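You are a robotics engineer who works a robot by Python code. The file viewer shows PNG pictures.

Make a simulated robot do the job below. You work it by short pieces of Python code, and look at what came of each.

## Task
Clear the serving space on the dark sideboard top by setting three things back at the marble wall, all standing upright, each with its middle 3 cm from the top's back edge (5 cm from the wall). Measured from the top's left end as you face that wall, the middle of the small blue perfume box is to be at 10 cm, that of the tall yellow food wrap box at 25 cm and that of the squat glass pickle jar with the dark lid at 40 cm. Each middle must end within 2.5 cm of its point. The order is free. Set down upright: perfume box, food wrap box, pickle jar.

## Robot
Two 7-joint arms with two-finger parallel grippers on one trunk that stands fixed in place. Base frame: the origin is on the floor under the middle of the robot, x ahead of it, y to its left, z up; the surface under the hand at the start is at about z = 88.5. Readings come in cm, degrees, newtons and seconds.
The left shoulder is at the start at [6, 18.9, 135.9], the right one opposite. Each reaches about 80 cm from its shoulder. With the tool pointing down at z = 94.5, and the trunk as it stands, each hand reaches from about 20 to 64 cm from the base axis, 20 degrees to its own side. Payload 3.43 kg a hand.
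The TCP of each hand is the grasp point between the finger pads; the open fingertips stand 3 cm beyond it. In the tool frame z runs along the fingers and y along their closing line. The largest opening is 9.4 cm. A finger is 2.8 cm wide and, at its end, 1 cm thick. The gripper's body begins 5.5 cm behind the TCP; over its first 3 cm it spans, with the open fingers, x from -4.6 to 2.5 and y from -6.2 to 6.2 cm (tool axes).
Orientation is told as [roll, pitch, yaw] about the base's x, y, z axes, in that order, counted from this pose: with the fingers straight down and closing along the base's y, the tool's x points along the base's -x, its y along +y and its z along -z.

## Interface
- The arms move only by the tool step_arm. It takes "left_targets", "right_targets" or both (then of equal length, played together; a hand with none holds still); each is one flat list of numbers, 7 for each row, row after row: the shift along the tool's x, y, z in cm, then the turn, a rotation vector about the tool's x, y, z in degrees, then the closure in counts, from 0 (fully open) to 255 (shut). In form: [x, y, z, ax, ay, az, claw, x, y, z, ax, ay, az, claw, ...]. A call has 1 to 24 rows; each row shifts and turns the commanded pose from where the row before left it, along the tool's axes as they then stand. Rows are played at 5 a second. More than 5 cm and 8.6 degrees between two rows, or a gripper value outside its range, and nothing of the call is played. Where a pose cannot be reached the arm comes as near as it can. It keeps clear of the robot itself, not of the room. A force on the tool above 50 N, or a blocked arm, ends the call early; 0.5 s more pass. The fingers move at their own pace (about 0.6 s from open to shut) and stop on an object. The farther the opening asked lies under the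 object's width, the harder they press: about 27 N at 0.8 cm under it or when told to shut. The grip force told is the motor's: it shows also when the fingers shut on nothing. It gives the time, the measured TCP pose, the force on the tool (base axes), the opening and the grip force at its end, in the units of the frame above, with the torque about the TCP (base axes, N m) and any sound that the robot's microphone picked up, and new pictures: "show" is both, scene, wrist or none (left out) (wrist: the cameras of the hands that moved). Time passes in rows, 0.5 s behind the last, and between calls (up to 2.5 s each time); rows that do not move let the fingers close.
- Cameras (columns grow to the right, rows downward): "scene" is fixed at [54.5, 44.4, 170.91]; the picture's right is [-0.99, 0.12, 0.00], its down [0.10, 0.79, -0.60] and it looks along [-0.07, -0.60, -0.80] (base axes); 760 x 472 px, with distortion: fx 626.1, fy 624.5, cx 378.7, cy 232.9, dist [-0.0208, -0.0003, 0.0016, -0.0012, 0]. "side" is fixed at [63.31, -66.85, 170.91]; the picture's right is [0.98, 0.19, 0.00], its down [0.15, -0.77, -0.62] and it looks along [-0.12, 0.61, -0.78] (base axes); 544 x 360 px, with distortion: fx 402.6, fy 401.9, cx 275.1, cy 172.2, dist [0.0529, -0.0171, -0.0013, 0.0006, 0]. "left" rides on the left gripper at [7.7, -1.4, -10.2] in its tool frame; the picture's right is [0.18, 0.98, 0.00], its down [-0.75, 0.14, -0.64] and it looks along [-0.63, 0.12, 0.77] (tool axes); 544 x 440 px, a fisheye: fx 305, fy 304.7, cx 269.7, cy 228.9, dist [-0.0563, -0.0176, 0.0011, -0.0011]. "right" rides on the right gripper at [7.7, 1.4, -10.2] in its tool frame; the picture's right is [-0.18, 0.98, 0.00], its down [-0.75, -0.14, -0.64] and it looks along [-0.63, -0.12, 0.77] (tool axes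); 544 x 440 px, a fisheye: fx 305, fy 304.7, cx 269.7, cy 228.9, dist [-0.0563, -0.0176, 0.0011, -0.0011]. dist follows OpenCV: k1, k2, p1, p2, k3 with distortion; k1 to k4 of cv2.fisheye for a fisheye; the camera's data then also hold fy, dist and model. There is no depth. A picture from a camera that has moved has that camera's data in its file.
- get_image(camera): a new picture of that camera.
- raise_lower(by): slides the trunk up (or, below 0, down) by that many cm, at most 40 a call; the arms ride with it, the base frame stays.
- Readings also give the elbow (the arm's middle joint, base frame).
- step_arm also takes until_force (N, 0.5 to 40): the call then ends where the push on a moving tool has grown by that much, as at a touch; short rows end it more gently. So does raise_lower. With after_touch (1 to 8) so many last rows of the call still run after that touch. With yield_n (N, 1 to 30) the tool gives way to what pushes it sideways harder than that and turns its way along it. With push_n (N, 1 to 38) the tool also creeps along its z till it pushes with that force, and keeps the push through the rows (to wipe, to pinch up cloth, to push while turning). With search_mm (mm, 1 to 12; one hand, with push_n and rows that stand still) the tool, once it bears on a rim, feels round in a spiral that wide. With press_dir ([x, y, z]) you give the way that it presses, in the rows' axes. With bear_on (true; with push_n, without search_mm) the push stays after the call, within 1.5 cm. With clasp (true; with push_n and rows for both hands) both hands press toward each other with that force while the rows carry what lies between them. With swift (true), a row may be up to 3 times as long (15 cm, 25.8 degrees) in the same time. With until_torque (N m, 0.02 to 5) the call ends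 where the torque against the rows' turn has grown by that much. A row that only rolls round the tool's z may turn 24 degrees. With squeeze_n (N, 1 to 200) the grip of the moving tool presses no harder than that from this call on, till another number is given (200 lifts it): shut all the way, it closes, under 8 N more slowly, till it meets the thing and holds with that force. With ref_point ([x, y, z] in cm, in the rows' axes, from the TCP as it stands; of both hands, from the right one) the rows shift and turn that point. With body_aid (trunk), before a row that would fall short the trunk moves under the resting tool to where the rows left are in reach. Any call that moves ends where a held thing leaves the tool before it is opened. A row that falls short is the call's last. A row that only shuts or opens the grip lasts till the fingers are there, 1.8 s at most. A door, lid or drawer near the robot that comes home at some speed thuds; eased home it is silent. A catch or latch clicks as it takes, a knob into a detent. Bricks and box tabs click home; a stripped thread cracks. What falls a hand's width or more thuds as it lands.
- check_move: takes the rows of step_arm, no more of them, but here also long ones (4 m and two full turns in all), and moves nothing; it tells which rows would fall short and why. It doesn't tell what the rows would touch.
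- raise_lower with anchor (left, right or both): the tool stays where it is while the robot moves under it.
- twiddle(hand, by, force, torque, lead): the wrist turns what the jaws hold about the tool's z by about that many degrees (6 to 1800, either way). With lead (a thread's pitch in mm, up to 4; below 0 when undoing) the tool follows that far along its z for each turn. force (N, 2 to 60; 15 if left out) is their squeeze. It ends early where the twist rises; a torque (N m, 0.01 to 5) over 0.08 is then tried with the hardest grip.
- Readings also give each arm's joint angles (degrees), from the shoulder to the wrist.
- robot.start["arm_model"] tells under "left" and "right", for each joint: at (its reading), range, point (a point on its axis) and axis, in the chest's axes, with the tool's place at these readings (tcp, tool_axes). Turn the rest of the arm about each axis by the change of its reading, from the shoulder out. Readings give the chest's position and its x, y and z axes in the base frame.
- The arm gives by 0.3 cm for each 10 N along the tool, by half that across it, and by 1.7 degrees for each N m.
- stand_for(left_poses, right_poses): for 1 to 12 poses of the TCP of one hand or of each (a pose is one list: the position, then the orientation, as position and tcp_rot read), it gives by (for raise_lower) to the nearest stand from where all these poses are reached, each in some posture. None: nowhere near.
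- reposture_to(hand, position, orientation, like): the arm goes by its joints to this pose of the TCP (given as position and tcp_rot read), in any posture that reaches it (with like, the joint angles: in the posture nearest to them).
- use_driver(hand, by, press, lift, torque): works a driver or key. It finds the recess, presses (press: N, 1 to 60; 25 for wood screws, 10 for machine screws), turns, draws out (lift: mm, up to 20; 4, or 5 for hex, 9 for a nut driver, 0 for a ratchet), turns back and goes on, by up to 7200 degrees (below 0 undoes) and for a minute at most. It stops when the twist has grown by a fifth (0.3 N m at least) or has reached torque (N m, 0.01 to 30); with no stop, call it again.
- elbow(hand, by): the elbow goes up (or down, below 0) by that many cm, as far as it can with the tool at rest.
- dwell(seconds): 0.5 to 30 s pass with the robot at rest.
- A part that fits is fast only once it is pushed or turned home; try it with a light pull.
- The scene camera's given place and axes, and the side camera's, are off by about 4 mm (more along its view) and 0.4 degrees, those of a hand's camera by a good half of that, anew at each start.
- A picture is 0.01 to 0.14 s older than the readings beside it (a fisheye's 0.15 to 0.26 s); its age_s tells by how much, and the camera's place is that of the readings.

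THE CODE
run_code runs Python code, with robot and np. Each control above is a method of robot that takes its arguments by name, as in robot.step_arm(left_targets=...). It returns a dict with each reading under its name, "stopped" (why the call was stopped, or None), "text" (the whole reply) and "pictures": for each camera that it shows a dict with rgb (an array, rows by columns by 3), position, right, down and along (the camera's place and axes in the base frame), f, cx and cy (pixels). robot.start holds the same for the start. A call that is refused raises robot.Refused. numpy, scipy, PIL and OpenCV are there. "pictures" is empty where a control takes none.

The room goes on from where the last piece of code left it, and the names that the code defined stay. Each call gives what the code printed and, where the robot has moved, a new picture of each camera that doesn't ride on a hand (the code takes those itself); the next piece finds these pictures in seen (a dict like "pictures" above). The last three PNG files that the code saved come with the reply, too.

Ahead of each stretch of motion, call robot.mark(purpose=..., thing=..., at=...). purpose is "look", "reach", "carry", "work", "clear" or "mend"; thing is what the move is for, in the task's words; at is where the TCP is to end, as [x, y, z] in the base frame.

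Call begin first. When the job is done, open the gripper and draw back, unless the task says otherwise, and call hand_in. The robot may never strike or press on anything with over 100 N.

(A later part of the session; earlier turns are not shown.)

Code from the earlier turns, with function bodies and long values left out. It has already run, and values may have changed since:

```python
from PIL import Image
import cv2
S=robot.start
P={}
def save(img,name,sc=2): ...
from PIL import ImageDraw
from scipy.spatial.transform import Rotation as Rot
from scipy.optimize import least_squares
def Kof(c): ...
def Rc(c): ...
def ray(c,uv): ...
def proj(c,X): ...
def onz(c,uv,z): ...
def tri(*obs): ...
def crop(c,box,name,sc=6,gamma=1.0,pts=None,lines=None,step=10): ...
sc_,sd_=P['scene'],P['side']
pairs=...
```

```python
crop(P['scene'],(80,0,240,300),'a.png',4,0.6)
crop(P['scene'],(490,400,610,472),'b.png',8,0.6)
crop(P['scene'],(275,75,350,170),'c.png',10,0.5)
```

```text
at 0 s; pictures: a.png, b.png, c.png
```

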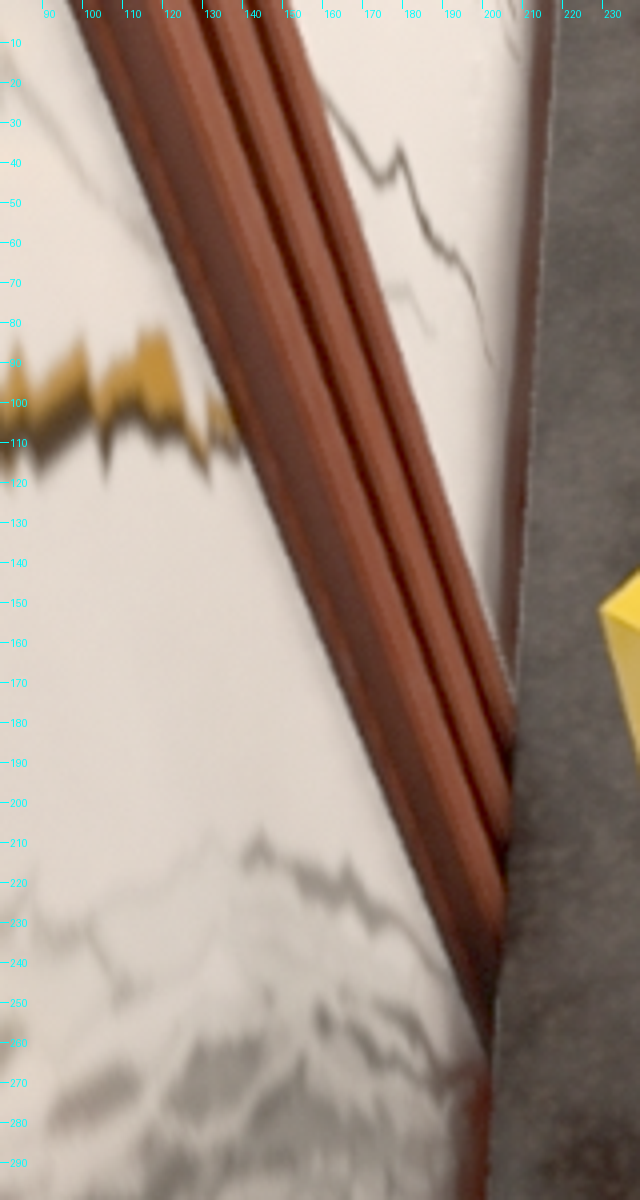

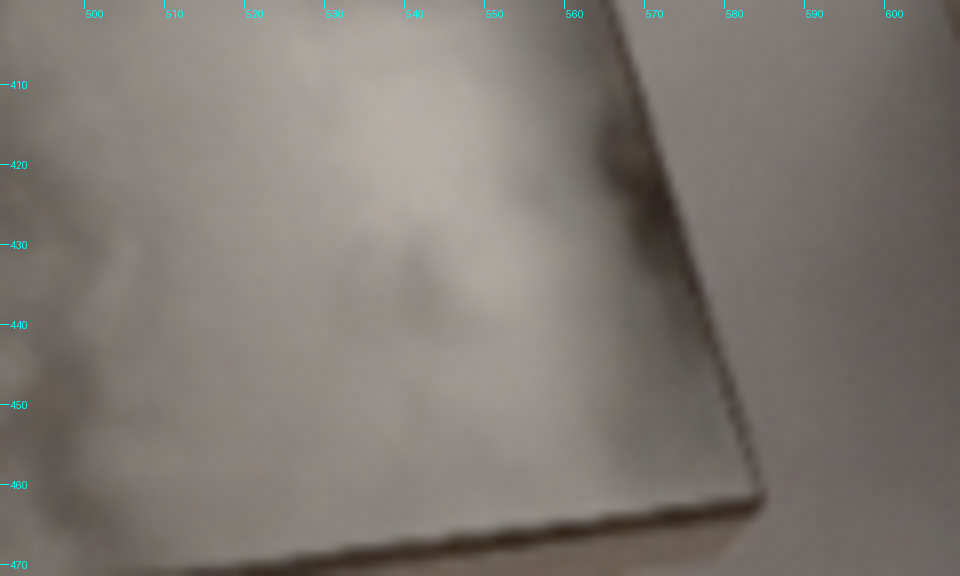

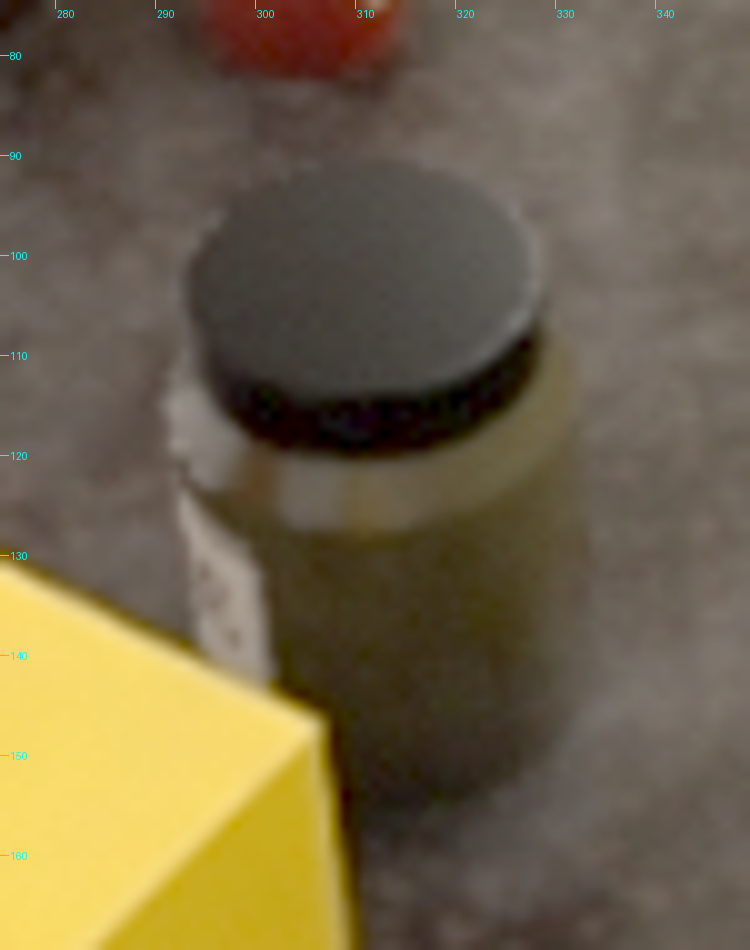

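```python
def adj(c,p):
    c2=dict(c);R=Rot.from_rotvec(np.radians(p[3:6])).as_matrix()
    c2['position']=np.array(c['position'])+p[:3]
    for k in('right','down','along'): c2[k]=R@np.array(c[k])
    return c2
def boxpt(b,zt,sx,sy,top):
    x,y,yaw,a,w,h=b;t=np.radians(yaw)
    return np.array([x+sx*a/2*np.cos(t)-sy*w/2*np.sin(t),y+sx*a/2*np.sin(t)+sy*w/2*np.cos(t),zt+h*top])
# yellow: local x = (0.655,0.756) thickness 6; local y=(-0.756,0.655) width 7.5
Yc={'-y':(-1,-1),'+x':(1,-1),'+y':(1,1),'-x':(-1,1)}
obs=[]
for cam,k,t,uv in [('scene','-y',1,(260.9,123.5)),('side','-y',1,(319.8,146.5)),('scene','+x',1,(229.3,151.5)),('side','+x',1,(343.3,132)),('scene','+y',1,(276.7,176.7)),('side','+y',1,(317,110.7)),('scene','-x',1,(306.9,146.9)),('side','-x',1,(294,123.8)),
 ('scene','+x',0,(262.5,272.5)),('side','+x',0,(328.5,209.2)),('scene','-x',0,(321.7,266.9)),('side','-x',0,(289.5,202)),('scene','+y',0,(298.5,294.1)),('side','-y',0,(309.8,222)),
 ('left','-x',1,(17.8,304.5)),('left','-y',1,(13,320)),('left','+x',1,(44.5,344.5)),('left','+y',1,(55,333.8))]:
    obs.append((cam,'Y',Yc[k]+(t,),uv))
for cam,s,uv in [('scene',(1,-1,1),(368.6,256.9)),('side',(1,-1,1),(270.8,129.2)),('scene',(-1,-1,1),(409.4,251.9)),('side',(-1,-1,1),(247.8,127.2)),('scene',(-1,1,1),(420.6,300.5)),('side',(-1,1,1),(253.2,105.5)),('scene',(1,1,1),(377.4,306.2)),('side',(1,1,1),(275.5,107.3)),
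 ('scene',(1,1,0),(376.6,359.1)),('scene',(-1,1,0),(414.4,353.4)),('side',(-1,-1,0),(250.5,167.2)),('side',(1,-1,0),(271.2,169.2)),
 ('right',(-1,-1,1),(475.2,189.5)),('right',(-1,1,1),(514.1,183.6)),('right',(1,1,1),(506.4,216.8)),('right',(1,-1,1),(468.2,225.1)),('right',(-1,-1,0),(426.1,136.8)),('right',(-1,1,0),(463.4,134.1)),('right',(1,-1,0),(425.2,166.4)),
 ('left',(-1,-1,1),(96,158.3)),('left',(-1,-1,0),(146.5,109.5)),('left',(-1,1,0),(197.8,111.5))]:
    obs.append((cam,'B',s,uv))
obs+=[('scene','J',0,(310.8,102.2)),('side','J',0,(263.1,294.5)),('right','J',0,(201.6,267.8)),
('scene','TF',0,(584.6,461.5)),('side','TF',0,(204.8,95)),('left','TF',0,(362.5,3)),('side','TB',0,(371.8,116.8)),('right','TB',0,(495.4,250.2))]
edge=[('scene',0,(203,260)),('scene',0,(213.2,90)),('scene',0,(193,470)),('side',0,(359.5,330)),('side',0,(366,230)),('left',0,(0,227.5)),('left',0,(185,267)),('left',1,(281.5,279)),('left',1,(326,137)),('scene',1,(520,469.5))]
cams=['scene','side','left','right']
def unpack(p):
    C={c:adj(P[c],p[6*i:6*i+6]) for i,c in enumerate(cams)}
    return C,p[24:30],p[30:36],p[36:39],p[39:43]
def res(p):
    C,Y,B,J,T=unpack(p);r=[]
    for cam,o,s,uv in obs:
        X={'Y':lambda:boxpt(Y,T[3],*s),'B':lambda:boxpt(B,T[3],*s),'J':lambda:J,'TF':lambda:[T[0],T[2],T[3]],'TB':lambda:[T[1],T[2],T[3]]}[o]()
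        r+=list((proj(C[cam],X)-uv)/0.6)
    for cam,ax,uv in edge: r.append((onz(C[cam],uv,T[3])[ax]-T[1+ax])/0.2)
    for i,c in enumerate(cams):
        s=1 if i<2 else 0.6
        r+=list(p[6*i:6*i+3]/(0.3*s))+list(p[6*i+3:6*i+6]/(0.3*s))
    r.append((T[3]-88.5)/0.5)
    return np.array(r)
p0=np.r_[np.zeros(24),61.2,-11.6,49,6,7.5,27,47.1,1.4,2,5.5,7.5,15,60,-37,98,25,75,23.3,88.5]
f=least_squares(res,p0,loss='soft_l1')
C,Y,B,J,T=unpack(f.x);camcor={c:f.x[6*i:6*i+6] for i,c in enumerate(cams)}
print(f.x[:24].reshape(4,6));print('Y',Y,'\nB',B,'\nJ',J,'\nT',T,np.std(f.fun))
print('sd',np.sqrt(np.diag(np.linalg.inv(f.jac.T@f.jac)))[24:])
print('lid',onz(C['side'],[(246.3,294.5),(279.9,294.5)],J[2]),'body',onz(C['side'],[(244.7,302),(282.7,302)],J[2]-3))
# pilaster silhouettes: vertical planes
def vplane(c,a,b):
    n=np.cross(ray(c,a),ray(c,b)); n/=np.linalg.norm(n); return n,[( round(x,1), round(c['position'][1]+(x-c['position'][0])*ray(c,a)[1]/ray(c,a)[0],1)) for x in (74,75,76,77)]
print('scene near',vplane(C['scene'],(150,135),(96,0)));print('scene far',vplane(C['scene'],(194.5,131),(153,0)))
print('side far',vplane(C['side'],(415,120),(461,0)));print('side near',vplane(C['side'],(412,243),(501,86)))
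def circ(c,x,y,z,r): 
    t=np.linspace(0,2*np.pi,40);return proj(c,np.c_[x+r*np.cos(t),y+r*np.sin(t),t*0+z])
for n,cam,bx in (('a.png','right',(160,190,260,300)),('b.png','scene',(275,75,350,170))):
    crop(C[cam],bx,n,8,0.5,lines=[circ(C[cam],J[0],J[1],z,r) for z,r in ((J[2],3.1),(J[2]-1.5,3.1),(J[2]-2.8,3.6),(T[3],3.6))])
```

```text
[[ 0.3   0.18  0.08  0.42  0.16  0.08]
 [ 0.02  0.27 -0.12 -0.   -0.17 -0.1 ]
 [-0.01 -0.1   0.   -0.11 -0.01  0.08]
 [-0.08 -0.05  0.02 -0.1   0.01 -0.08]]
Y [ 61.48 -11.04  49.34   5.92   7.42  26.95] 
B [47.39  1.99  1.95  5.45  7.48 15.01] 
J [ 56.08 -38.72  98.14] 
T [24.88 75.31 23.44 88.42] 0.4895075622080694
sd [0.17 0.17 0.37 0.06 0.07 0.13 0.15 0.16 0.33 0.05 0.06 0.09 0.18 0.21
 0.22 0.18 0.22 0.19 0.22]
lid [[ 52.98 -39.32  98.14]
 [ 59.08 -38.16  98.14]] body [[ 52.59 -39.67  95.14]
 [ 59.69 -38.32  95.14]]
scene near (array([-0.94, -0.34,  0.  ]), [(74, np.float64(-9.1)), (75, np.float64(-11.9)), (76, np.float64(-14.7)), (77, np.float64(-17.5))])
scene far (array([-0.97, -0.26,  0.  ]), [(74, np.float64(-27.9)), (75, np.float64(-31.7)), (76, np.float64(-35.4)), (77, np.float64(-39.2))])
side far (array([ 0.97, -0.25,  0.  ]), [(74, np.float64(-26.6)), (75, np.float64(-22.9)), (76, np.float64(-19.2)), (77, np.float64(-15.4))])
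side near (array([ 0.91, -0.41, -0.  ]), [(74, np.float64(-43.0)), (75, np.float64(-40.8)), (76, np.float64(-38.6)), (77, np.float64(-36.4))])
at 0 s; pictures: a.png, b.png
```

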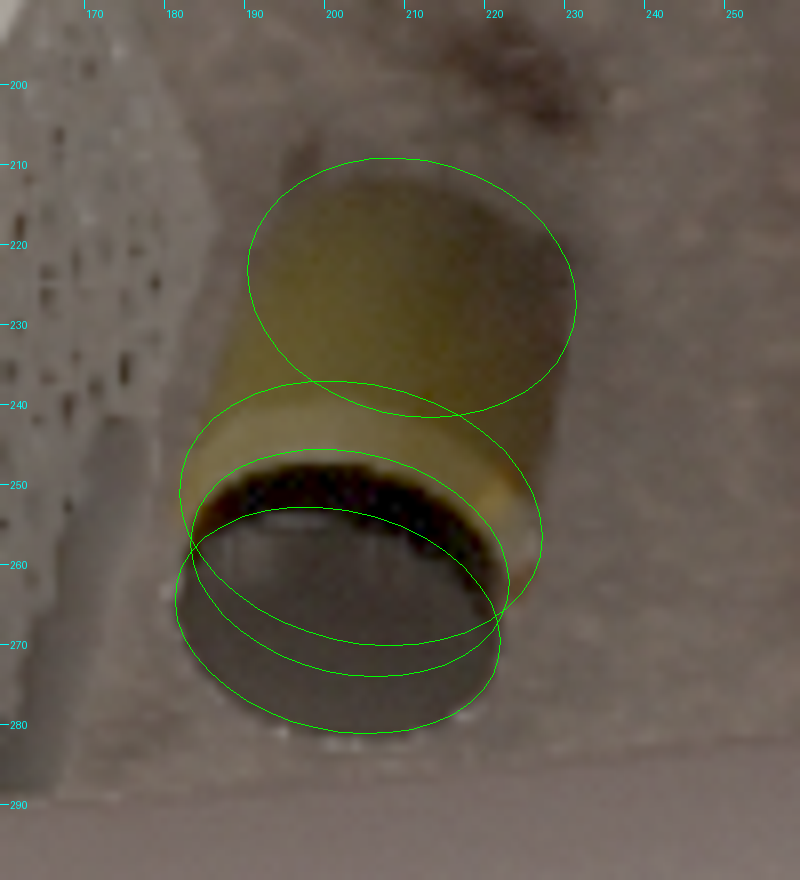

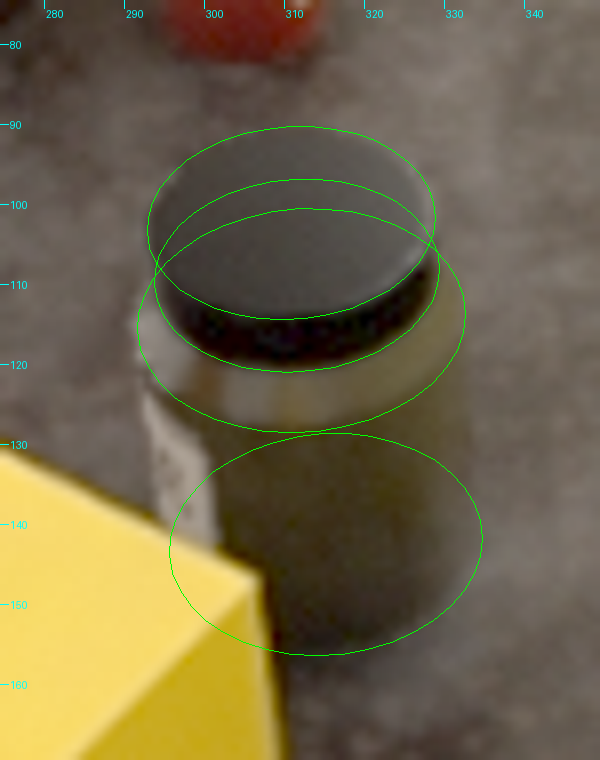

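```python
from scipy.spatial.transform import Slerp
from scipy.interpolate import PchipInterpolator, CubicSpline
R0=np.diag([-1.,1,-1])
def Rof(rpy): return Rot.from_euler('xyz',rpy,degrees=True).as_matrix()@R0
def rpyof(R): return Rot.from_matrix(R@R0.T).as_euler('xyz',degrees=True)
cur={h:(np.array(S[h+'_position'],float),Rof(S[h+'_tcp_rot'])) for h in('left','right')}
def rows_of(start,poses):
    p,R=start;out=[]
    for q,Q,g in poses:
        out+=list(R.T@(np.array(q)-p))+list(Rot.from_matrix(R.T@Q).as_rotvec(degrees=True))+[g]
        p,R=np.array(q,float),Q
    return [float(v) for v in out]
def chk(h,wps):
    r=robot.check_move(**{h+'_targets':rows_of(cur[h],[(w[:3],Rof(w[3:6]),0) for w in wps])})
    return r
for pit in(-30,-35,-40,-45):
    r=chk('left',[[43.5,1.9,108,0,pit,2],[47.4,2,100.4,0,pit,2],[49,3,104,0,pit,2],[70,13.4,104,0,pit,0],[72.3,13.4,100.2,0,pit,0]]);print(pit,r['text'])
print(r)
for pit in(-30,-40,-50):
    r=chk('right',[[56,-17,119,0,pit,49],[61.5,-11,112,0,pit,49],[62,-10,115,0,pit,45],[71,-1.6,115,0,pit,0],[72.3,-1.6,112,0,pit,0]]);print('Y',pit,r['text'])
for pit in(-35,-40,-45,-50):
    r=chk('right',[[52,-38,104,0,pit,-10],[56,-38.7,94.5,0,pit,-10],[58,-36,98,0,pit,-10],[70,-17,98,0,pit,0],[72.2,-16.6,94.3,0,pit,0]]);print('J',pit,r['text'])
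```

```text
-30 every row is in reach
-35 every row is in reach
-40 every row is in reach
-45 every row is in reach
{'stopped': None, 'text': 'every row is in reach', 'every row is in reach': '', 'pictures': {}}
Y -30 every row is in reach
Y -40 right hand would fall short: row 4 (row 4: the arm can't take that pose from this posture; short by 3.8 cm and 15.0 degrees; another posture of the arm reaches the last pose; with body_aid the robot looks for a place from which the rows are in reach)
Y -50 every row is in reach
J -35 right hand would fall short: row 4, 5 (row 4: the arm can't take that pose from this posture; short by 3.0 cm and 1.0 degrees; the last pose is in reach with the trunk moved by -5.0 cm; with body_aid the robot looks for a place from which the rows are in reach)
J -40 right hand would fall short: row 5 (row 5: joint 5 at its end (1 is at the shoulder); short by 0.6 cm and 0.0 degrees; another posture of the arm reaches the last pose; with body_aid the robot looks for a place from which the rows are in reach)
J -45 every row is in reach
J -50 right hand would fall short: row 4, 5 (row 4: joint 4, 5 at its end (1 is at the shoulder); short by 2.4 cm and 1.0 degrees; another posture of the arm reaches the last pose; with body_aid the robot looks for a place from which the rows are in reach)
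at 0 s; pictures: scene, side
```

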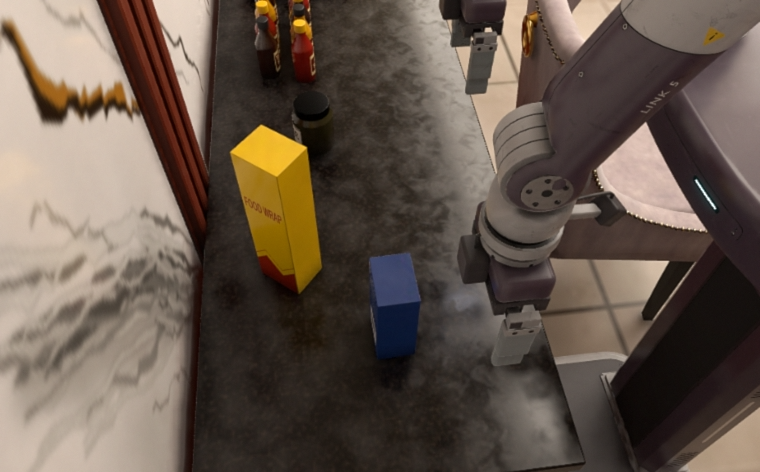

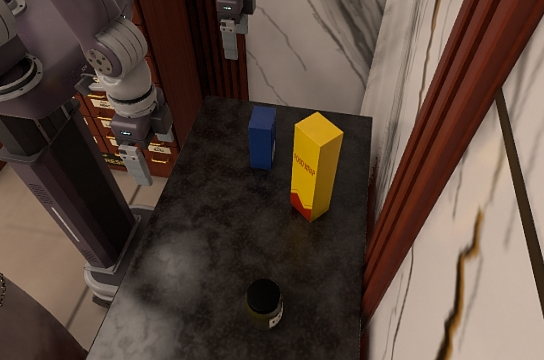

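```python
AM=S['arm_model']
def fk(h,q,chest,pts=False):
    m=AM[h];R=np.eye(3);t=np.zeros(3);L=[];A=[]
    for i in range(7):
        p=np.array(m['point'][i]);a=np.array(m['axis'][i])
        L.append(R@p+t+chest);A.append(R@a)
        Q=Rot.from_rotvec(a*np.radians(q[i]-m['at'][i])).as_matrix()
        t=t+R@(p-Q@p);R=R@Q
    return R@np.array(m['tcp'])+t+chest,R@np.array(m['tool_axes']).T,np.array(L),np.array(A)
def ik(h,q,p,R,chest):
    q=np.array(q,float);rg=np.array(AM[h]['range'])
    for it in range(60):
        x,Q,L,A=fk(h,q,chest)
        e=np.r_[(p-x)/30,Rot.from_matrix(R@Q.T).as_rotvec()]
        if np.linalg.norm(e)<1e-4:break
        Jm=np.r_[np.cross(A,x-L).T/30,A.T]
        dq=Jm.T@np.linalg.solve(Jm@Jm.T+1e-3*np.eye(6),e)
        q=np.clip(q+np.degrees(dq),rg[:,0],rg[:,1])
    return q,np.linalg.norm(e)
def sim(h,wps,dz=0,q0=None,start=None):
    chest=np.array(S['chest position'])+[0,0,dz]
    q=np.array(S[h+'_joint angles'] if q0 is None else q0,float)
    p,R=cur[h] if start is None else start
    a=np.r_[p,rpyof(R)]
    for w in wps:
        w=np.array(w,float);mn=999;
        for s in np.linspace(0,1,16)[1:]:
            v=a+(w-a)*s;q,e=ik(h,q,v[:3],Rof(v[3:]),chest);mn=min(mn,abs(q[5]))
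        print('   ',w,np.round(q),'min|j6| %.0f err %.3f'%(mn,e));a=w
for dz in(0,-12):
  for pit in(-25,-32):
    print('B',dz,pit);sim('left',[[47.4,2,100.4,0,pit,2],[72.3,13.4,100.2,0,pit,0]],dz)
  for pit in(-25,-32):
    print('Y',dz,pit);sim('right',[[61.5,-11,112,0,pit,49],[72.3,-1.6,112,0,pit,0],[64,-3,122,0,pit,0],[56,-38.7,94.5,0,pit,-15],[72.2,-16.6,94.3,0,pit,0]],dz)
```

```text
B 0 -25
    [ 47.4   2.  100.4   0.  -25.    2. ] [-28.  27.  85.  39. -59.  14.  86.] min|j6| 8 err 0.000
    [ 72.3  13.4 100.2   0.  -25.    0. ] [-5. 97. -7. 32. -4. 33.  8.] min|j6| 10 err 0.033
B 0 -32
    [ 47.4   2.  100.4   0.  -32.    2. ] [-29.  24.  95.  31. -85.  16. 112.] min|j6| 7 err 0.000
    [ 72.3  13.4 100.2   0.  -32.    0. ] [ -6. 102. -17.  40.  -8.  23.  12.] min|j6| 6 err 0.000
Y 0 -25
    [ 61.5 -11.  112.    0.  -25.   49. ] [ -2.  49.  26.  60.  35.  33. -75.] min|j6| 18 err 0.000
    [ 72.3  -1.6 112.    0.  -25.    0. ] [-17.  94. -12.  21.  -9.  53.  21.] min|j6| 28 err 0.145
    [ 64.  -3. 122.   0. -25.   0.] [-18.  51.   3.  69. -13.  34.  28.] min|j6| 34 err 0.000
    [ 56.  -38.7  94.5   0.  -25.  -15. ] [ 23.  82.  -0.  77. -46.  -5.  39.] min|j6| 0 err 0.000
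    [ 72.2 -16.6  94.3   0.  -25.    0. ] [  -2.   99.   -6.   36. -164.  -25.  172.] min|j6| 2 err 0.271
Y 0 -32
    [ 61.5 -11.  112.    0.  -32.   49. ] [  0.  43.  39.  54.  49.  32. -89.] min|j6| 15 err 0.000
    [ 72.3  -1.6 112.    0.  -32.    0. ] [-17.  82.  -1.  33. -16.  36.  28.] min|j6| 18 err 0.000
    [ 64.  -3. 122.   0. -32.   0.] [-19.  43.  15.  70. -25.  24.  39.] min|j6| 24 err 0.000
    [ 56.  -38.7  94.5   0.  -32.  -15. ] [ 23.  60.  56.  34. -67.  -5.  60.] min|j6| 0 err 0.000
    [ 72.2 -16.6  94.3   0.  -32.    0. ] [ -2. 125. -26.  22.  -2.  30.   4.] min|j6| 0 err 0.034
B -12 -25
    [ 47.4   2.  100.4   0.  -25.    2. ] [-28.  16.  55.  79. -59.  14.  86.] min|j6| 13 err 0.000
    [ 72.3  13.4 100.2   0.  -25.    0. ] [-5. 81. -7. 41. -4. 40.  8.] min|j6| 12 err 0.000
B -12 -32
    [ 47.4   2.  100.4   0.  -32.    2. ] [-29.   4.  78.  65. -73.  17. 100.] min|j6| 12 err 0.000
    [ 72.3  13.4 100.2   0.  -32.    0. ] [-6. 77. -9. 57. -7. 23. 12.] min|j6| 9 err 0.000
Y -12 -25
    [ 61.5 -11.  112.    0.  -25.   49. ] [ -2.  41.  14.  69.  27.  43. -65.] min|j6| 36 err 0.000
    [ 72.3  -1.6 112.    0.  -25.    0. ] [-17.  87. -14.  16.  -7.  55.  18.] min|j6| 40 err 0.051
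    [ 64.  -3. 122.   0. -25.   0.] [-18.  49. -10.  66. -10.  51.  22.] min|j6| 51 err 0.000
    [ 56.  -38.7  94.5   0.  -25.  -15. ] [ 23.  52.  21.  77.  34.   6. -41.] min|j6| 5 err 0.000
    [ 72.2 -16.6  94.3   0.  -25.    0. ] [ -2.  92. -12.  38.  -2.  37.   3.] min|j6| 6 err 0.000
Y -12 -32
    [ 61.5 -11.  112.    0.  -32.   49. ] [  0.  37.  19.  71.  40.  38. -78.] min|j6| 31 err 0.000
    [ 72.3  -1.6 112.    0.  -32.    0. ] [-17.  71.  -4.  36. -13.  47.  24.] min|j6| 29 err 0.000
    [ 64.  -3. 122.   0. -32.   0.] [-19.  38.   5.  68. -15.  40.  28.] min|j6| 40 err 0.000
    [ 56.  -38.7  94.5   0.  -32.  -15. ] [ 23.  48.  30.  77. -37.  -7.  30.] min|j6| 0 err 0.000
    [ 72.2 -16.6  94.3   0.  -32.    0. ] [ -2.  89. -17.  57.  -4.  19.   6.] min|j6| 0 err 0.000
at 0 s; pictures: none, as the robot has not moved
```

```python
last=dict(S)
def upd(r):
    for k,v in r.items():
        if k not in('pictures',): last[k]=v
    for h in('left','right'):
        if h+'_position' in r: cur[h]=(np.array(r[h+'_position'],float),Rof(r[h+'_tcp_rot']))
    return r
def pose(h): return np.r_[cur[h][0],rpyof(cur[h][1])]
def back(w,d):
    w=np.array(w,float).copy();w[:3]-=d*Rof(w[3:6])[:,2];return w
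def path(h,wps,v=3.2,w=6.5,nmin=3):
    W=np.array([pose(h)]+[np.array(x,float) for x in wps])
    cost=lambda D:np.maximum(np.linalg.norm(D[:,:3],axis=1)/v,np.linalg.norm(D[:,3:],axis=1)/w)
    s=np.r_[0,np.cumsum(cost(np.diff(W,axis=0)))]
    sp=PchipInterpolator(s,W);u=np.linspace(0,s[-1],400);D=sp(u)
    a=np.r_[0,np.cumsum(cost(np.diff(D,axis=0)))]
    n=nmin
    while True:
        k=np.arange(n)+.5;pr=np.minimum(1,np.minimum(k/2.2,(n-k)/2.8))
        if pr.sum()>=a[-1]:break
        n+=1
    return sp(np.interp(np.cumsum(pr)/pr.sum()*a[-1],a,u))
def mkrows(h,pts,g):
    g=np.broadcast_to(g,len(pts))
    return rows_of(cur[h],[(p[:3],Rof(p[3:]),float(gg)) for p,gg in zip(pts,g)])
def play(h,pts,g,**kw):
    rows=mkrows(h,pts,g)
    c=robot.check_move(**{h+'_targets':rows})
    assert 'every row is in reach' in c['text'],c['text']
    r=upd(robot.step_arm(**{h+'_targets':rows},**kw))
    print(len(pts),'rows; stopped:',r['stopped'])
    print('\n'.join(l for l in r['text'].split('\n') if not l.startswith('right' if h=='left' else 'left') and not l.startswith('chest axes')))
    return r
def boxlines(c,b,zt):
    E=[]
    cs=[(-1,-1),(1,-1),(1,1),(-1,1)]
    for i in range(4):
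        for a,bb in((cs[i]+(0,),cs[(i+1)%4]+(0,)),(cs[i]+(1,),cs[(i+1)%4]+(1,)),(cs[i]+(0,),cs[i]+(1,))):
            E.append(proj(c,np.linspace(boxpt(b,zt,*a),boxpt(b,zt,*bb),12)))
    return E
def handpic(h):
    c=robot.get_image(camera=h)['pictures'][h]
    M=Rc(c).T@Rc(P[h]);p=camcor[h]
    return adj(c,np.r_[M@p[:3],M@p[3:]])
gB=np.array([B[0],B[1],100.3,0,-28,B[2]]);gY=np.array([Y[0],Y[1],112.0,0,-35,Y[2]]);gJ=np.array([J[0],J[1],94.5,0,-30,0])
sim('left',[back(gB,8.5),gB,[72.3,13.4,103,0,-28,0],[72.3,13.4,100.2,0,-28,0],back([72.3,13.4,100.2,0,-28,0],9)],-15)
sim('right',[back(gY,9),gY,[72.3,-1.6,114.5,0,-35,0],[72.3,-1.6,112,0,-35,0],back([72.3,-1.6,112,0,-35,0],9),back(gJ,9),gJ,[72.2,-16.6,97,0,-30,0],[72.2,-16.6,94.3,0,-30,0]],-15)
print(robot.stand_for(left_poses=[list(gB),[72.3,13.4,100.2,0,-28,0]],right_poses=[list(gY),[72.3,-1.6,112,0,-35,0],list(gJ),[72.2,-16.6,94.3,0,-30,0]])['text'])
```

```text
[ 43.4    1.85 107.81   0.   -28.     1.95] [-32.   4.  38. 103. -55.  19.  84.] min|j6| 18 err 0.000
    [ 47.39   1.99 100.3    0.   -28.     1.95] [-28.  13.  51.  85. -68.  15.  95.] min|j6| 15 err 0.000
    [ 72.3  13.4 103.    0.  -28.    0. ] [ -5.  73. -10.  52.  -4.  37.   8.] min|j6| 12 err 0.000
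    [ 72.3  13.4 100.2   0.  -28.    0. ] [-5. 76. -9. 51. -5. 34.  9.] min|j6| 34 err 0.000
    [ 68.07  13.4  108.15   0.   -28.     0.  ] [-6. 57. -7. 71. -5. 31. 10.] min|j6| 31 err 0.000
    [ 58.11 -14.96 119.37   0.   -35.    49.34] [  6.  25.  14.  80.  40.  48. -79.] min|j6| 41 err 0.000
    [ 61.48 -11.04 112.     0.   -35.    49.34] [  1.  35.  16.  74.  43.  40. -81.] min|j6| 40 err 0.000
    [ 72.3  -1.6 114.5   0.  -35.    0. ] [-18.  66.  -6.  39. -14.  48.  24.] min|j6| 29 err 0.000
    [ 72.3  -1.6 112.    0.  -35.    0. ] [-18.  66.  -4.  42. -15.  43.  25.] min|j6| 43 err 0.000
    [ 67.14  -1.6  119.37   0.   -35.     0.  ] [-19.  46.   0.  60. -17.  42.  29.] min|j6| 41 err 0.000
    [ 51.58 -38.72 102.29   0.   -30.     0.  ] [ 29.  20.  46.  77.  53.  18. -78.] min|j6| 11 err 0.000
    [ 56.08 -38.72  94.5    0.   -30.     0.  ] [ 26.  37.  45.  62.  57.  15. -79.] min|j6| 15 err 0.000
    [ 72.2 -16.6  97.    0.  -30.    0. ] [-2. 76. -5. 53. -3. 26.  4.] min|j6| 10 err 0.000
    [ 72.2 -16.6  94.3   0.  -30.    0. ] [-2. 79. -5. 51. -3. 25.  5.] min|j6| 25 err 0.000
by: None
at 0 s; pictures: scene, side
```

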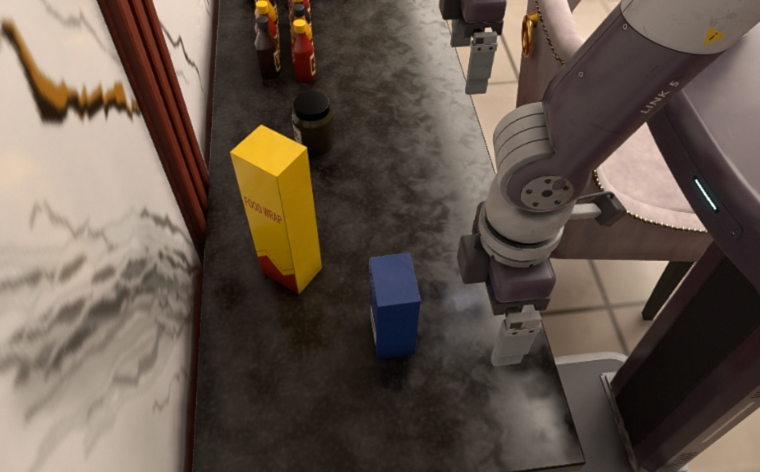

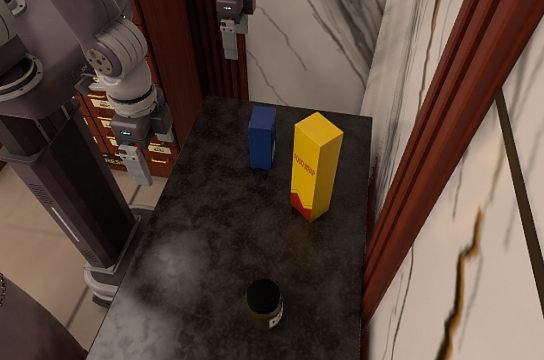

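```python
def sf(h,w): return robot.stand_for(**{h+'_poses':[[float(v) for v in w]]})['text']
print('gB',sf('left',gB),'gY',sf('right',gY),'gJ',sf('right',gJ))
for pit in(-28,-32,-36,-40,-45):
    print(pit,'B',sf('left',[72.3,13.4,100.2,0,pit,0]),'Y',sf('right',[72.3,-1.6,112,0,pit,0]),'J',sf('right',[72.2,-16.6,94.3,0,pit,0]))
```

```text
gB by: 0.0 gY by: 0.0 gJ by: -10.0
-28 B by: None Y by: None J by: None
-32 B by: -20.0 Y by: None J by: -20.0
-36 B by: -20.0 Y by: None J by: -20.0
-40 B by: -20.0 Y by: -10.0 J by: -20.0
-45 B by: -20.0 Y by: -10.0 J by: -20.0
at 0 s; pictures: scene, side
```

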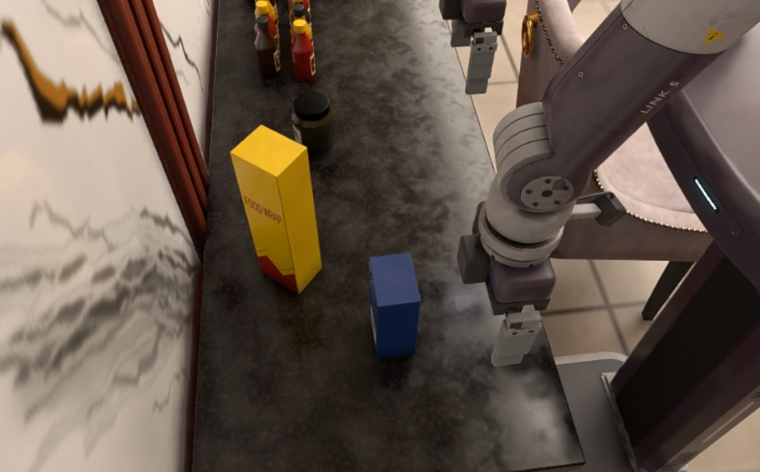

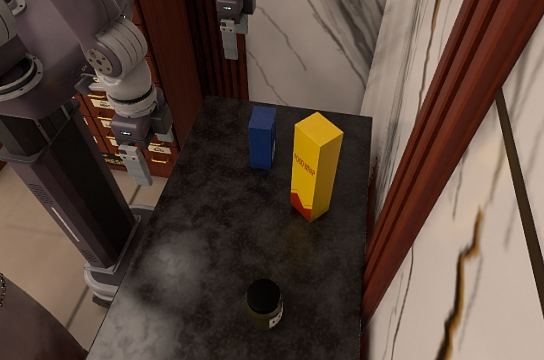

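```python
gB[4]=-33;gY[4]=-42;gJ[4]=-33
pB=np.array([72.2,13.4,gB[2],0,-33,0]);pY=np.array([72.2,-1.6,gY[2],0,-42,0]);pJ=np.array([72.1,-16.6,gJ[2],0,-33,0])
L=lambda *a:[[float(v) for v in w] for w in a]
print(robot.stand_for(left_poses=L(gB,pB),right_poses=L(gY,pY,gJ,pJ))['text'])
up=np.array([0,0,2.5,0,0,0])
sim('left',[pose('left'),back(gB,8.5),gB,pB+up,pB,back(pB,9),[48,22,114,0,-20,0]],-20)
sim('right',[pose('right'),back(gY,9),gY,pY+up,pY,back(pY,9),back(gJ,9),gJ,pJ+up,pJ,back(pJ,9)],-20)
save(P['side']['rgb'],'a.png',2.5)
```

```text
by: -20.0
    [ 38.7   14.49 116.98   0.     0.2    0.  ] [ -8.  13. -12. 117.   0.  55.   8.] min|j6| 55 err 0.159
    [ 42.76   1.83 107.43   0.   -33.     1.95] [-34.  15.   5. 126. -71.  20. 101.] min|j6| 19 err 0.000
    [ 47.39   1.99 100.3    0.   -33.     1.95] [-30.  23.  19. 111. -96.  17. 124.] min|j6| 17 err 0.000
    [ 72.2  13.4 102.8   0.  -33.    0. ] [ -6.  69. -17.  64.  -6.  31.  10.] min|j6| 11 err 0.000
    [ 72.2  13.4 100.3   0.  -33.    0. ] [ -6.  71. -17.  65.  -6.  28.  10.] min|j6| 28 err 0.000
    [ 67.3   13.4  107.85   0.   -33.     0.  ] [ -6.  54. -17.  83.  -7.  27.  12.] min|j6| 27 err 0.000
    [ 48.  22. 114.   0. -20.   0.] [  5.  22. -16. 119.   3.  35.  -7.] min|j6| 27 err 0.000
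    [ 33.5  -24.3  117.99   0.    -0.1    0.  ] [ 11.   4. -12. 125.   0.  55. -11.] min|j6| 55 err 0.163
    [ 57.55 -15.61 118.69   0.   -42.    49.34] [  9.  33. -12.  96.  48.  50. -87.] min|j6| 43 err 0.000
    [ 61.48 -11.04 112.     0.   -42.    49.34] [  3.  42. -10.  91.  53.  41. -89.] min|j6| 41 err 0.000
    [ 72.2  -1.6 114.5   0.  -42.    0. ] [-18.  63. -17.  55. -19.  40.  29.] min|j6| 23 err 0.000
    [ 72.2  -1.6 112.    0.  -42.    0. ] [-18.  63. -16.  58. -21.  36.  31.] min|j6| 36 err 0.000
    [ 66.18  -1.6  118.69   0.   -42.     0.  ] [-20.  47. -16.  76. -24.  35.  36.] min|j6| 34 err 0.000
    [ 51.17 -38.72 102.05   0.   -33.     0.  ] [ 30.  28.  14. 102.  69.  17. -94.] min|j6| 8 err 0.000
    [ 56.08 -38.72  94.5    0.   -33.     0.  ] [  27.   41.   20.   86.   79.   15. -102.] min|j6| 15 err 0.000
    [ 72.1 -16.6  97.    0.  -33.    0. ] [ -2.  73. -16.  66.  -3.  24.   5.] min|j6| 9 err 0.000
    [ 72.1 -16.6  94.5   0.  -33.    0. ] [ -2.  76. -15.  65.  -4.  22.   5.] min|j6| 22 err 0.000
    [ 67.2  -16.6  102.05   0.   -33.     0.  ] [ -3.  58. -14.  86.  -5.  18.   7.] min|j6| 18 err 0.000
at 0 s; pictures: scene, side, a.png
```

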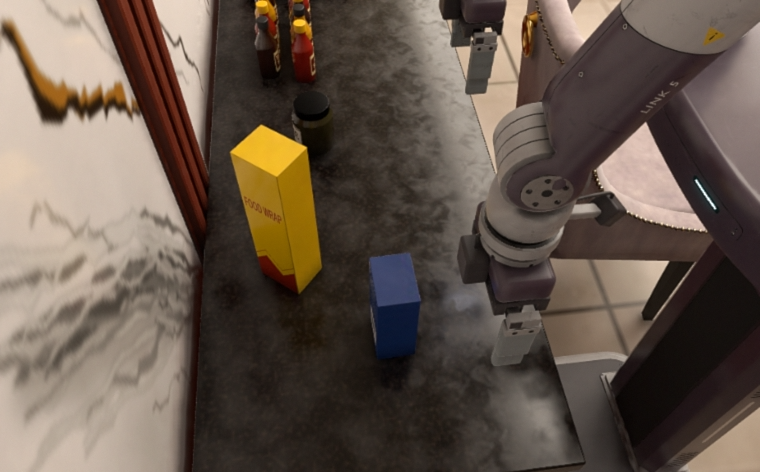

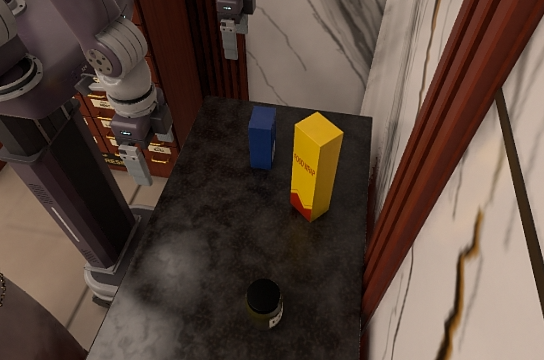

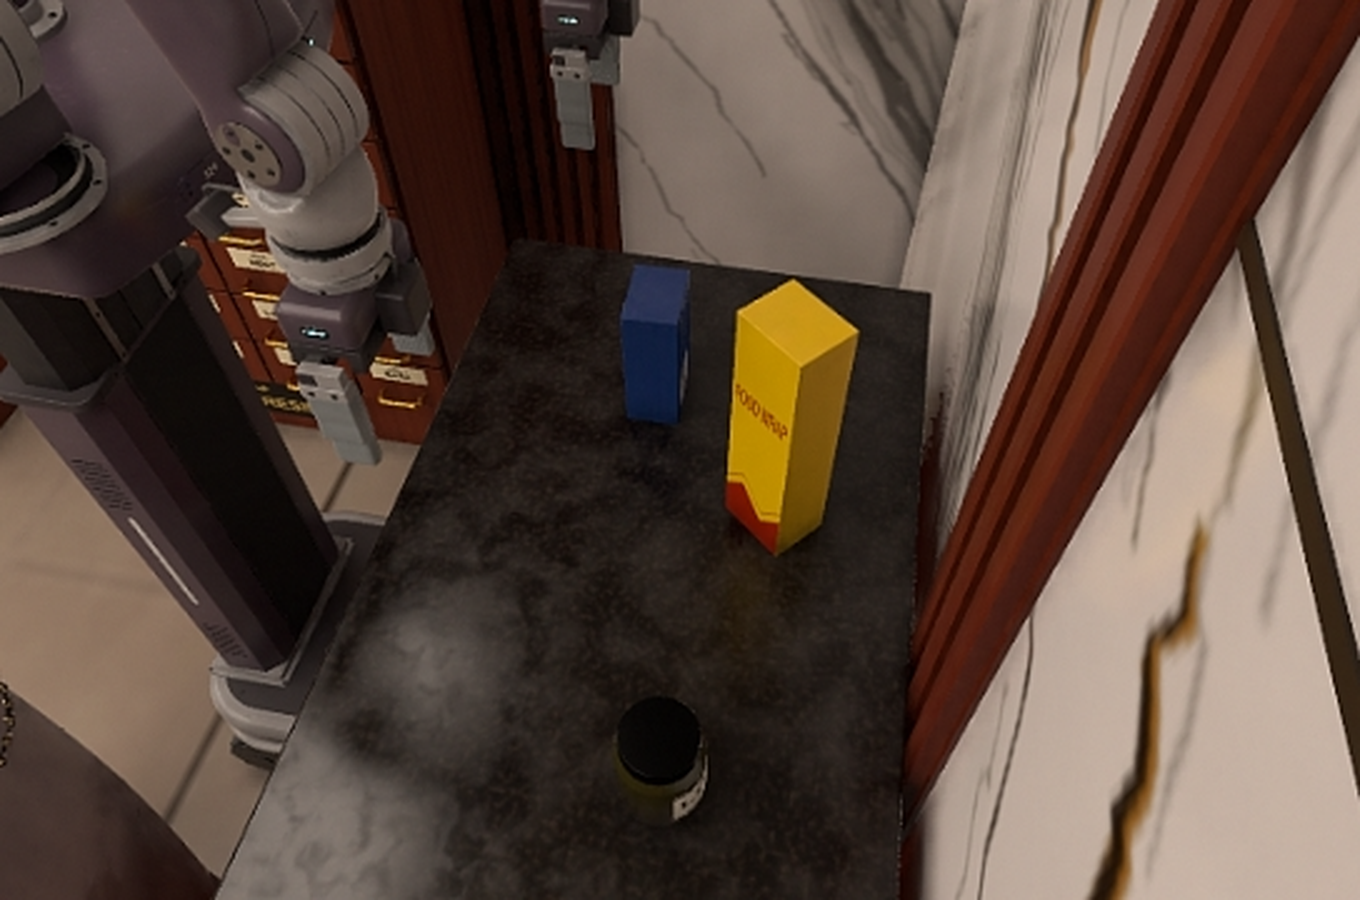

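```python
robot.mark(purpose='reach',thing='small blue perfume box',at=[float(v) for v in gB[:3]])
r=upd(robot.raise_lower(by=-16));print(r['text'])
assert r['stopped'] is None
preB=gB.copy();preB[:3]=[39.8,1.73,102.5]
pts=path('left',[preB]);print(pts)
r=play('left',pts,0)
c=handpic('left')
crop(c,(0,0,544,440),'a.png',2,0.7,lines=boxlines(c,B,T[3]),step=40)
```

```text
t: 2.5
left_position: [38.83, 14.44, 100.96]
left_tcp_rot: [0.0, 0.2, 0.0]
left_wrist_force: [0.3, 0.9, 0.4]
left_moment: [-0.03, 0.02, 0.0]
left_grip_width: 9.38
left_grasp_force: 0.0
left_joint angles: [-7.6, 18.1, 23.8, 112.3, 0.0, 25.8, 7.6]
left_elbow: [23.99, 16.35, 144.22]
right_position: [33.67, -24.28, 102.07]
right_tcp_rot: [0.0, -0.1, 0.0]
right_wrist_force: [-1.2, 0.8, 0.1]
right_moment: [-0.01, -0.01, 0.01]
right_grip_width: 9.39
right_grasp_force: 0.0
right_joint angles: [11.1, 6.2, 31.3, 119.3, 0.0, 23.2, -11.0]
right_elbow: [19.92, -21.42, 145.87]
trunk travel left (down, up): [-77.1, 21.9]
chest position: [0.07, -0.08, 119.8]
chest axes: [[1.0, 0.0, -0.0011], [0.0, 1.0, 0.0003], [0.0011, -0.0003, 1.0]]
[[ 38.87  13.92 101.02   0.    -1.17   0.08]
 [ 38.99  12.35 101.21   0.    -5.27   0.32]
 [ 39.17  10.04 101.49   0.   -11.29   0.68]
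 [ 39.34   7.74 101.77   0.   -17.31   1.03]
 [ 39.52   5.43 102.05   0.   -23.33   1.38]
 [ 39.67   3.38 102.3    0.   -28.7    1.7 ]
 [ 39.77   2.14 102.45   0.   -31.93   1.89]
 [ 39.8    1.73 102.5    0.   -33.     1.95]]
8 rows; stopped: None
t: 5.1
left_position: [39.68, 1.86, 102.59]
left_tcp_rot: [-0.1, -33.0, 1.8]
left_wrist_force: [-0.1, -0.4, -0.5]
left_moment: [-0.02, 0.0, -0.01]
left_grip_width: 9.38
left_grasp_force: 0.1
left_joint angles: [-37.7, -17.8, 75.1, 88.9, -71.4, 21.4, 104.8]
left_elbow: [14.14, 12.61, 140.21]
left joints allow a turn about the tool's z of: [330.0, -60.0]
trunk travel left (down, up): [-77.1, 21.9]
chest position: [0.1, -0.01, 119.57]
at 5 s; pictures: scene, side, a.png
```

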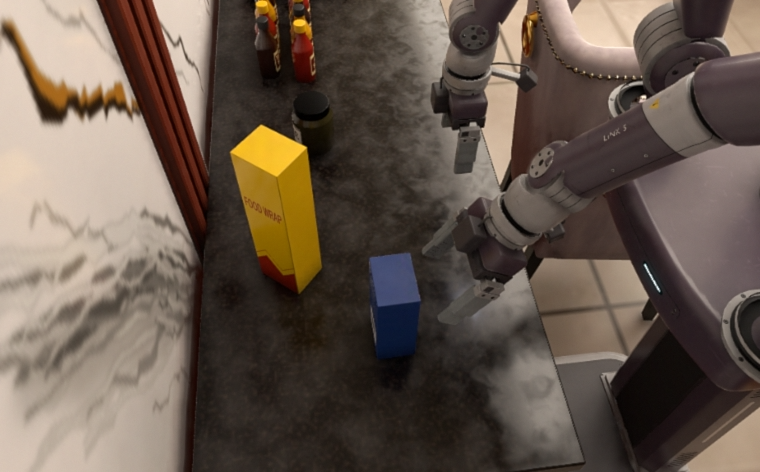

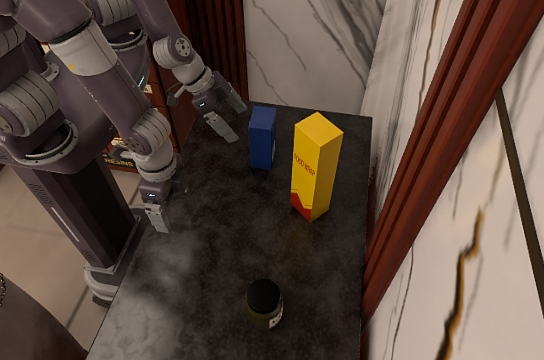

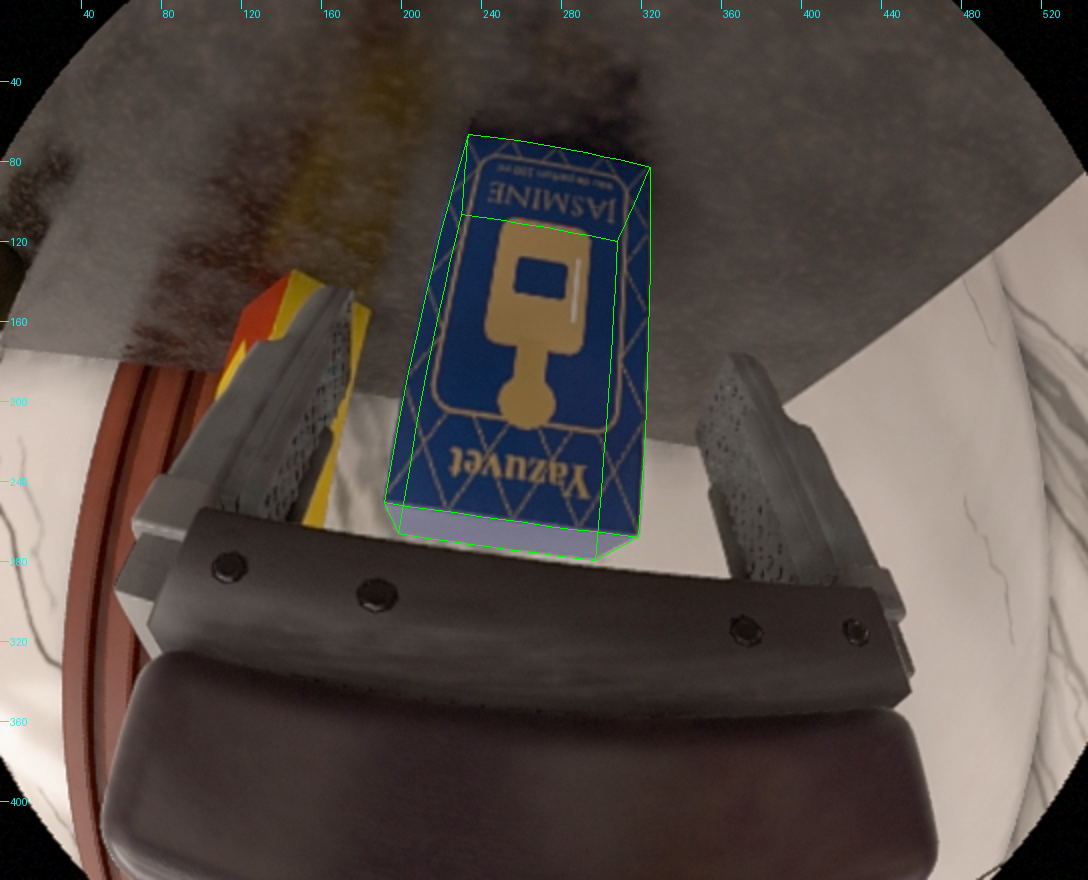

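```python
pts=path('left',[gB],v=2.2)
pts=np.vstack([pts,gB,gB]);g=[0]*(len(pts)-1)+[255]
r=play('left',pts,g,squeeze_n=16)
c=handpic('left')
crop(c,(0,0,544,440),'a.png',2,0.7,lines=boxlines(c,B,T[3]),step=40)
```

```text
9 rows; stopped: None
t: 7.6
left_position: [47.42, 1.95, 100.41]
left_tcp_rot: [0.2, -32.9, 2.2]
left_wrist_force: [0.3, 1.0, 1.0]
left_mean force: [-0.22, 0.44, 0.39]
left_moment: [-0.08, -0.1, 0.05]
left_grip_width: 7.98
left_grasp_force: 11.3
left_joint angles: [-29.9, 3.2, 64.9, 78.5, -75.2, 17.6, 102.2]
left_elbow: [20.74, 10.57, 138.42]
left joints allow a turn about the tool's z of: [320.0, -100.0]
trunk travel left (down, up): [-77.1, 21.9]
chest position: [0.01, -0.06, 119.63]
at 8 s; pictures: scene, side, a.png
```

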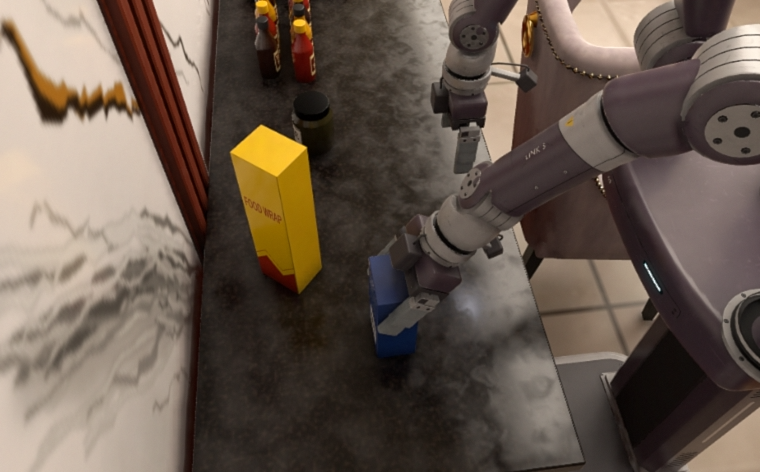

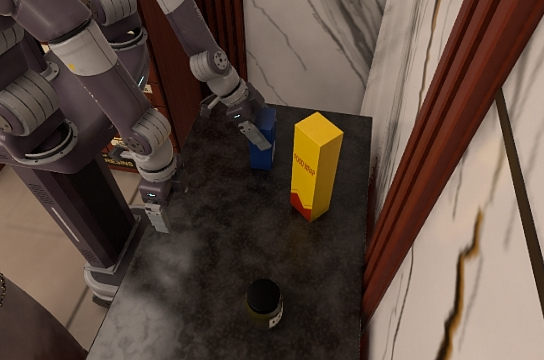

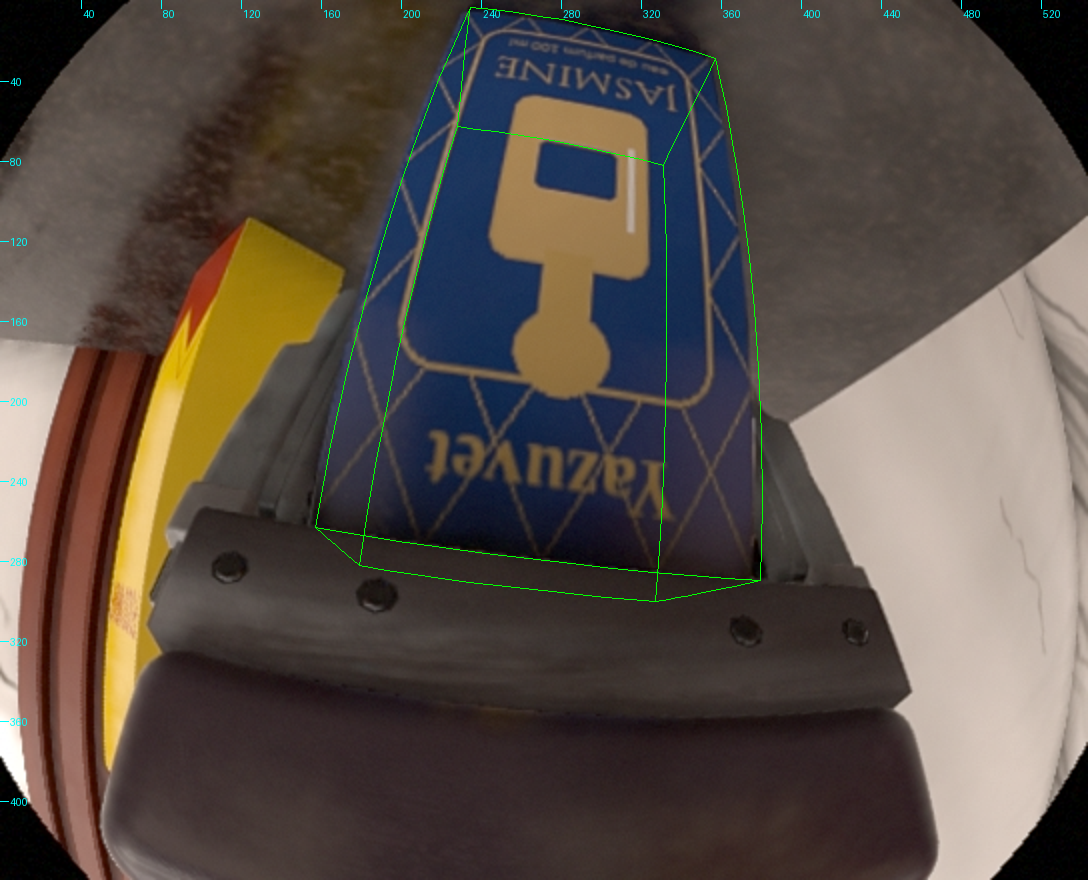

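```python
r=robot.get_image(camera='left');print(r['text'])
if 'left_grip_width' not in r:
    r=upd(robot.dwell(seconds=0.5));print(r['text'])
```

```text
taken
t: 8.1
left_position: [47.42, 1.95, 100.4]
left_tcp_rot: [0.2, -33.1, 2.1]
left_wrist_force: [-0.5, 1.4, 3.4]
left_mean force: [-0.53, 0.99, 1.68]
left_moment: [-0.01, -0.01, -0.01]
left_grip_width: 7.97
left_grasp_force: 15.3
left_joint angles: [-29.9, 3.1, 65.0, 78.4, -75.2, 17.6, 102.3]
left_elbow: [20.74, 10.57, 138.42]
right_position: [33.58, -24.37, 102.1]
right_tcp_rot: [0.0, 0.0, 0.0]
right_wrist_force: [0.4, -0.5, 0.2]
right_mean force: [0.26, -0.07, 0.27]
right_moment: [0.01, -0.01, 0.0]
right_grip_width: 9.39
right_grasp_force: 0.0
right_joint angles: [11.0, 7.6, 28.9, 120.8, 0.0, 22.8, -11.0]
right_elbow: [20.0, -21.49, 146.35]
trunk travel left (down, up): [-77.1, 21.9]
chest position: [-0.0, -0.05, 119.63]
chest axes: [[1.0, 0.0001, -0.0009], [-0.0001, 1.0, 0.0003], [0.0009, -0.0003, 1.0]]
at 8 s; pictures: scene, side
```

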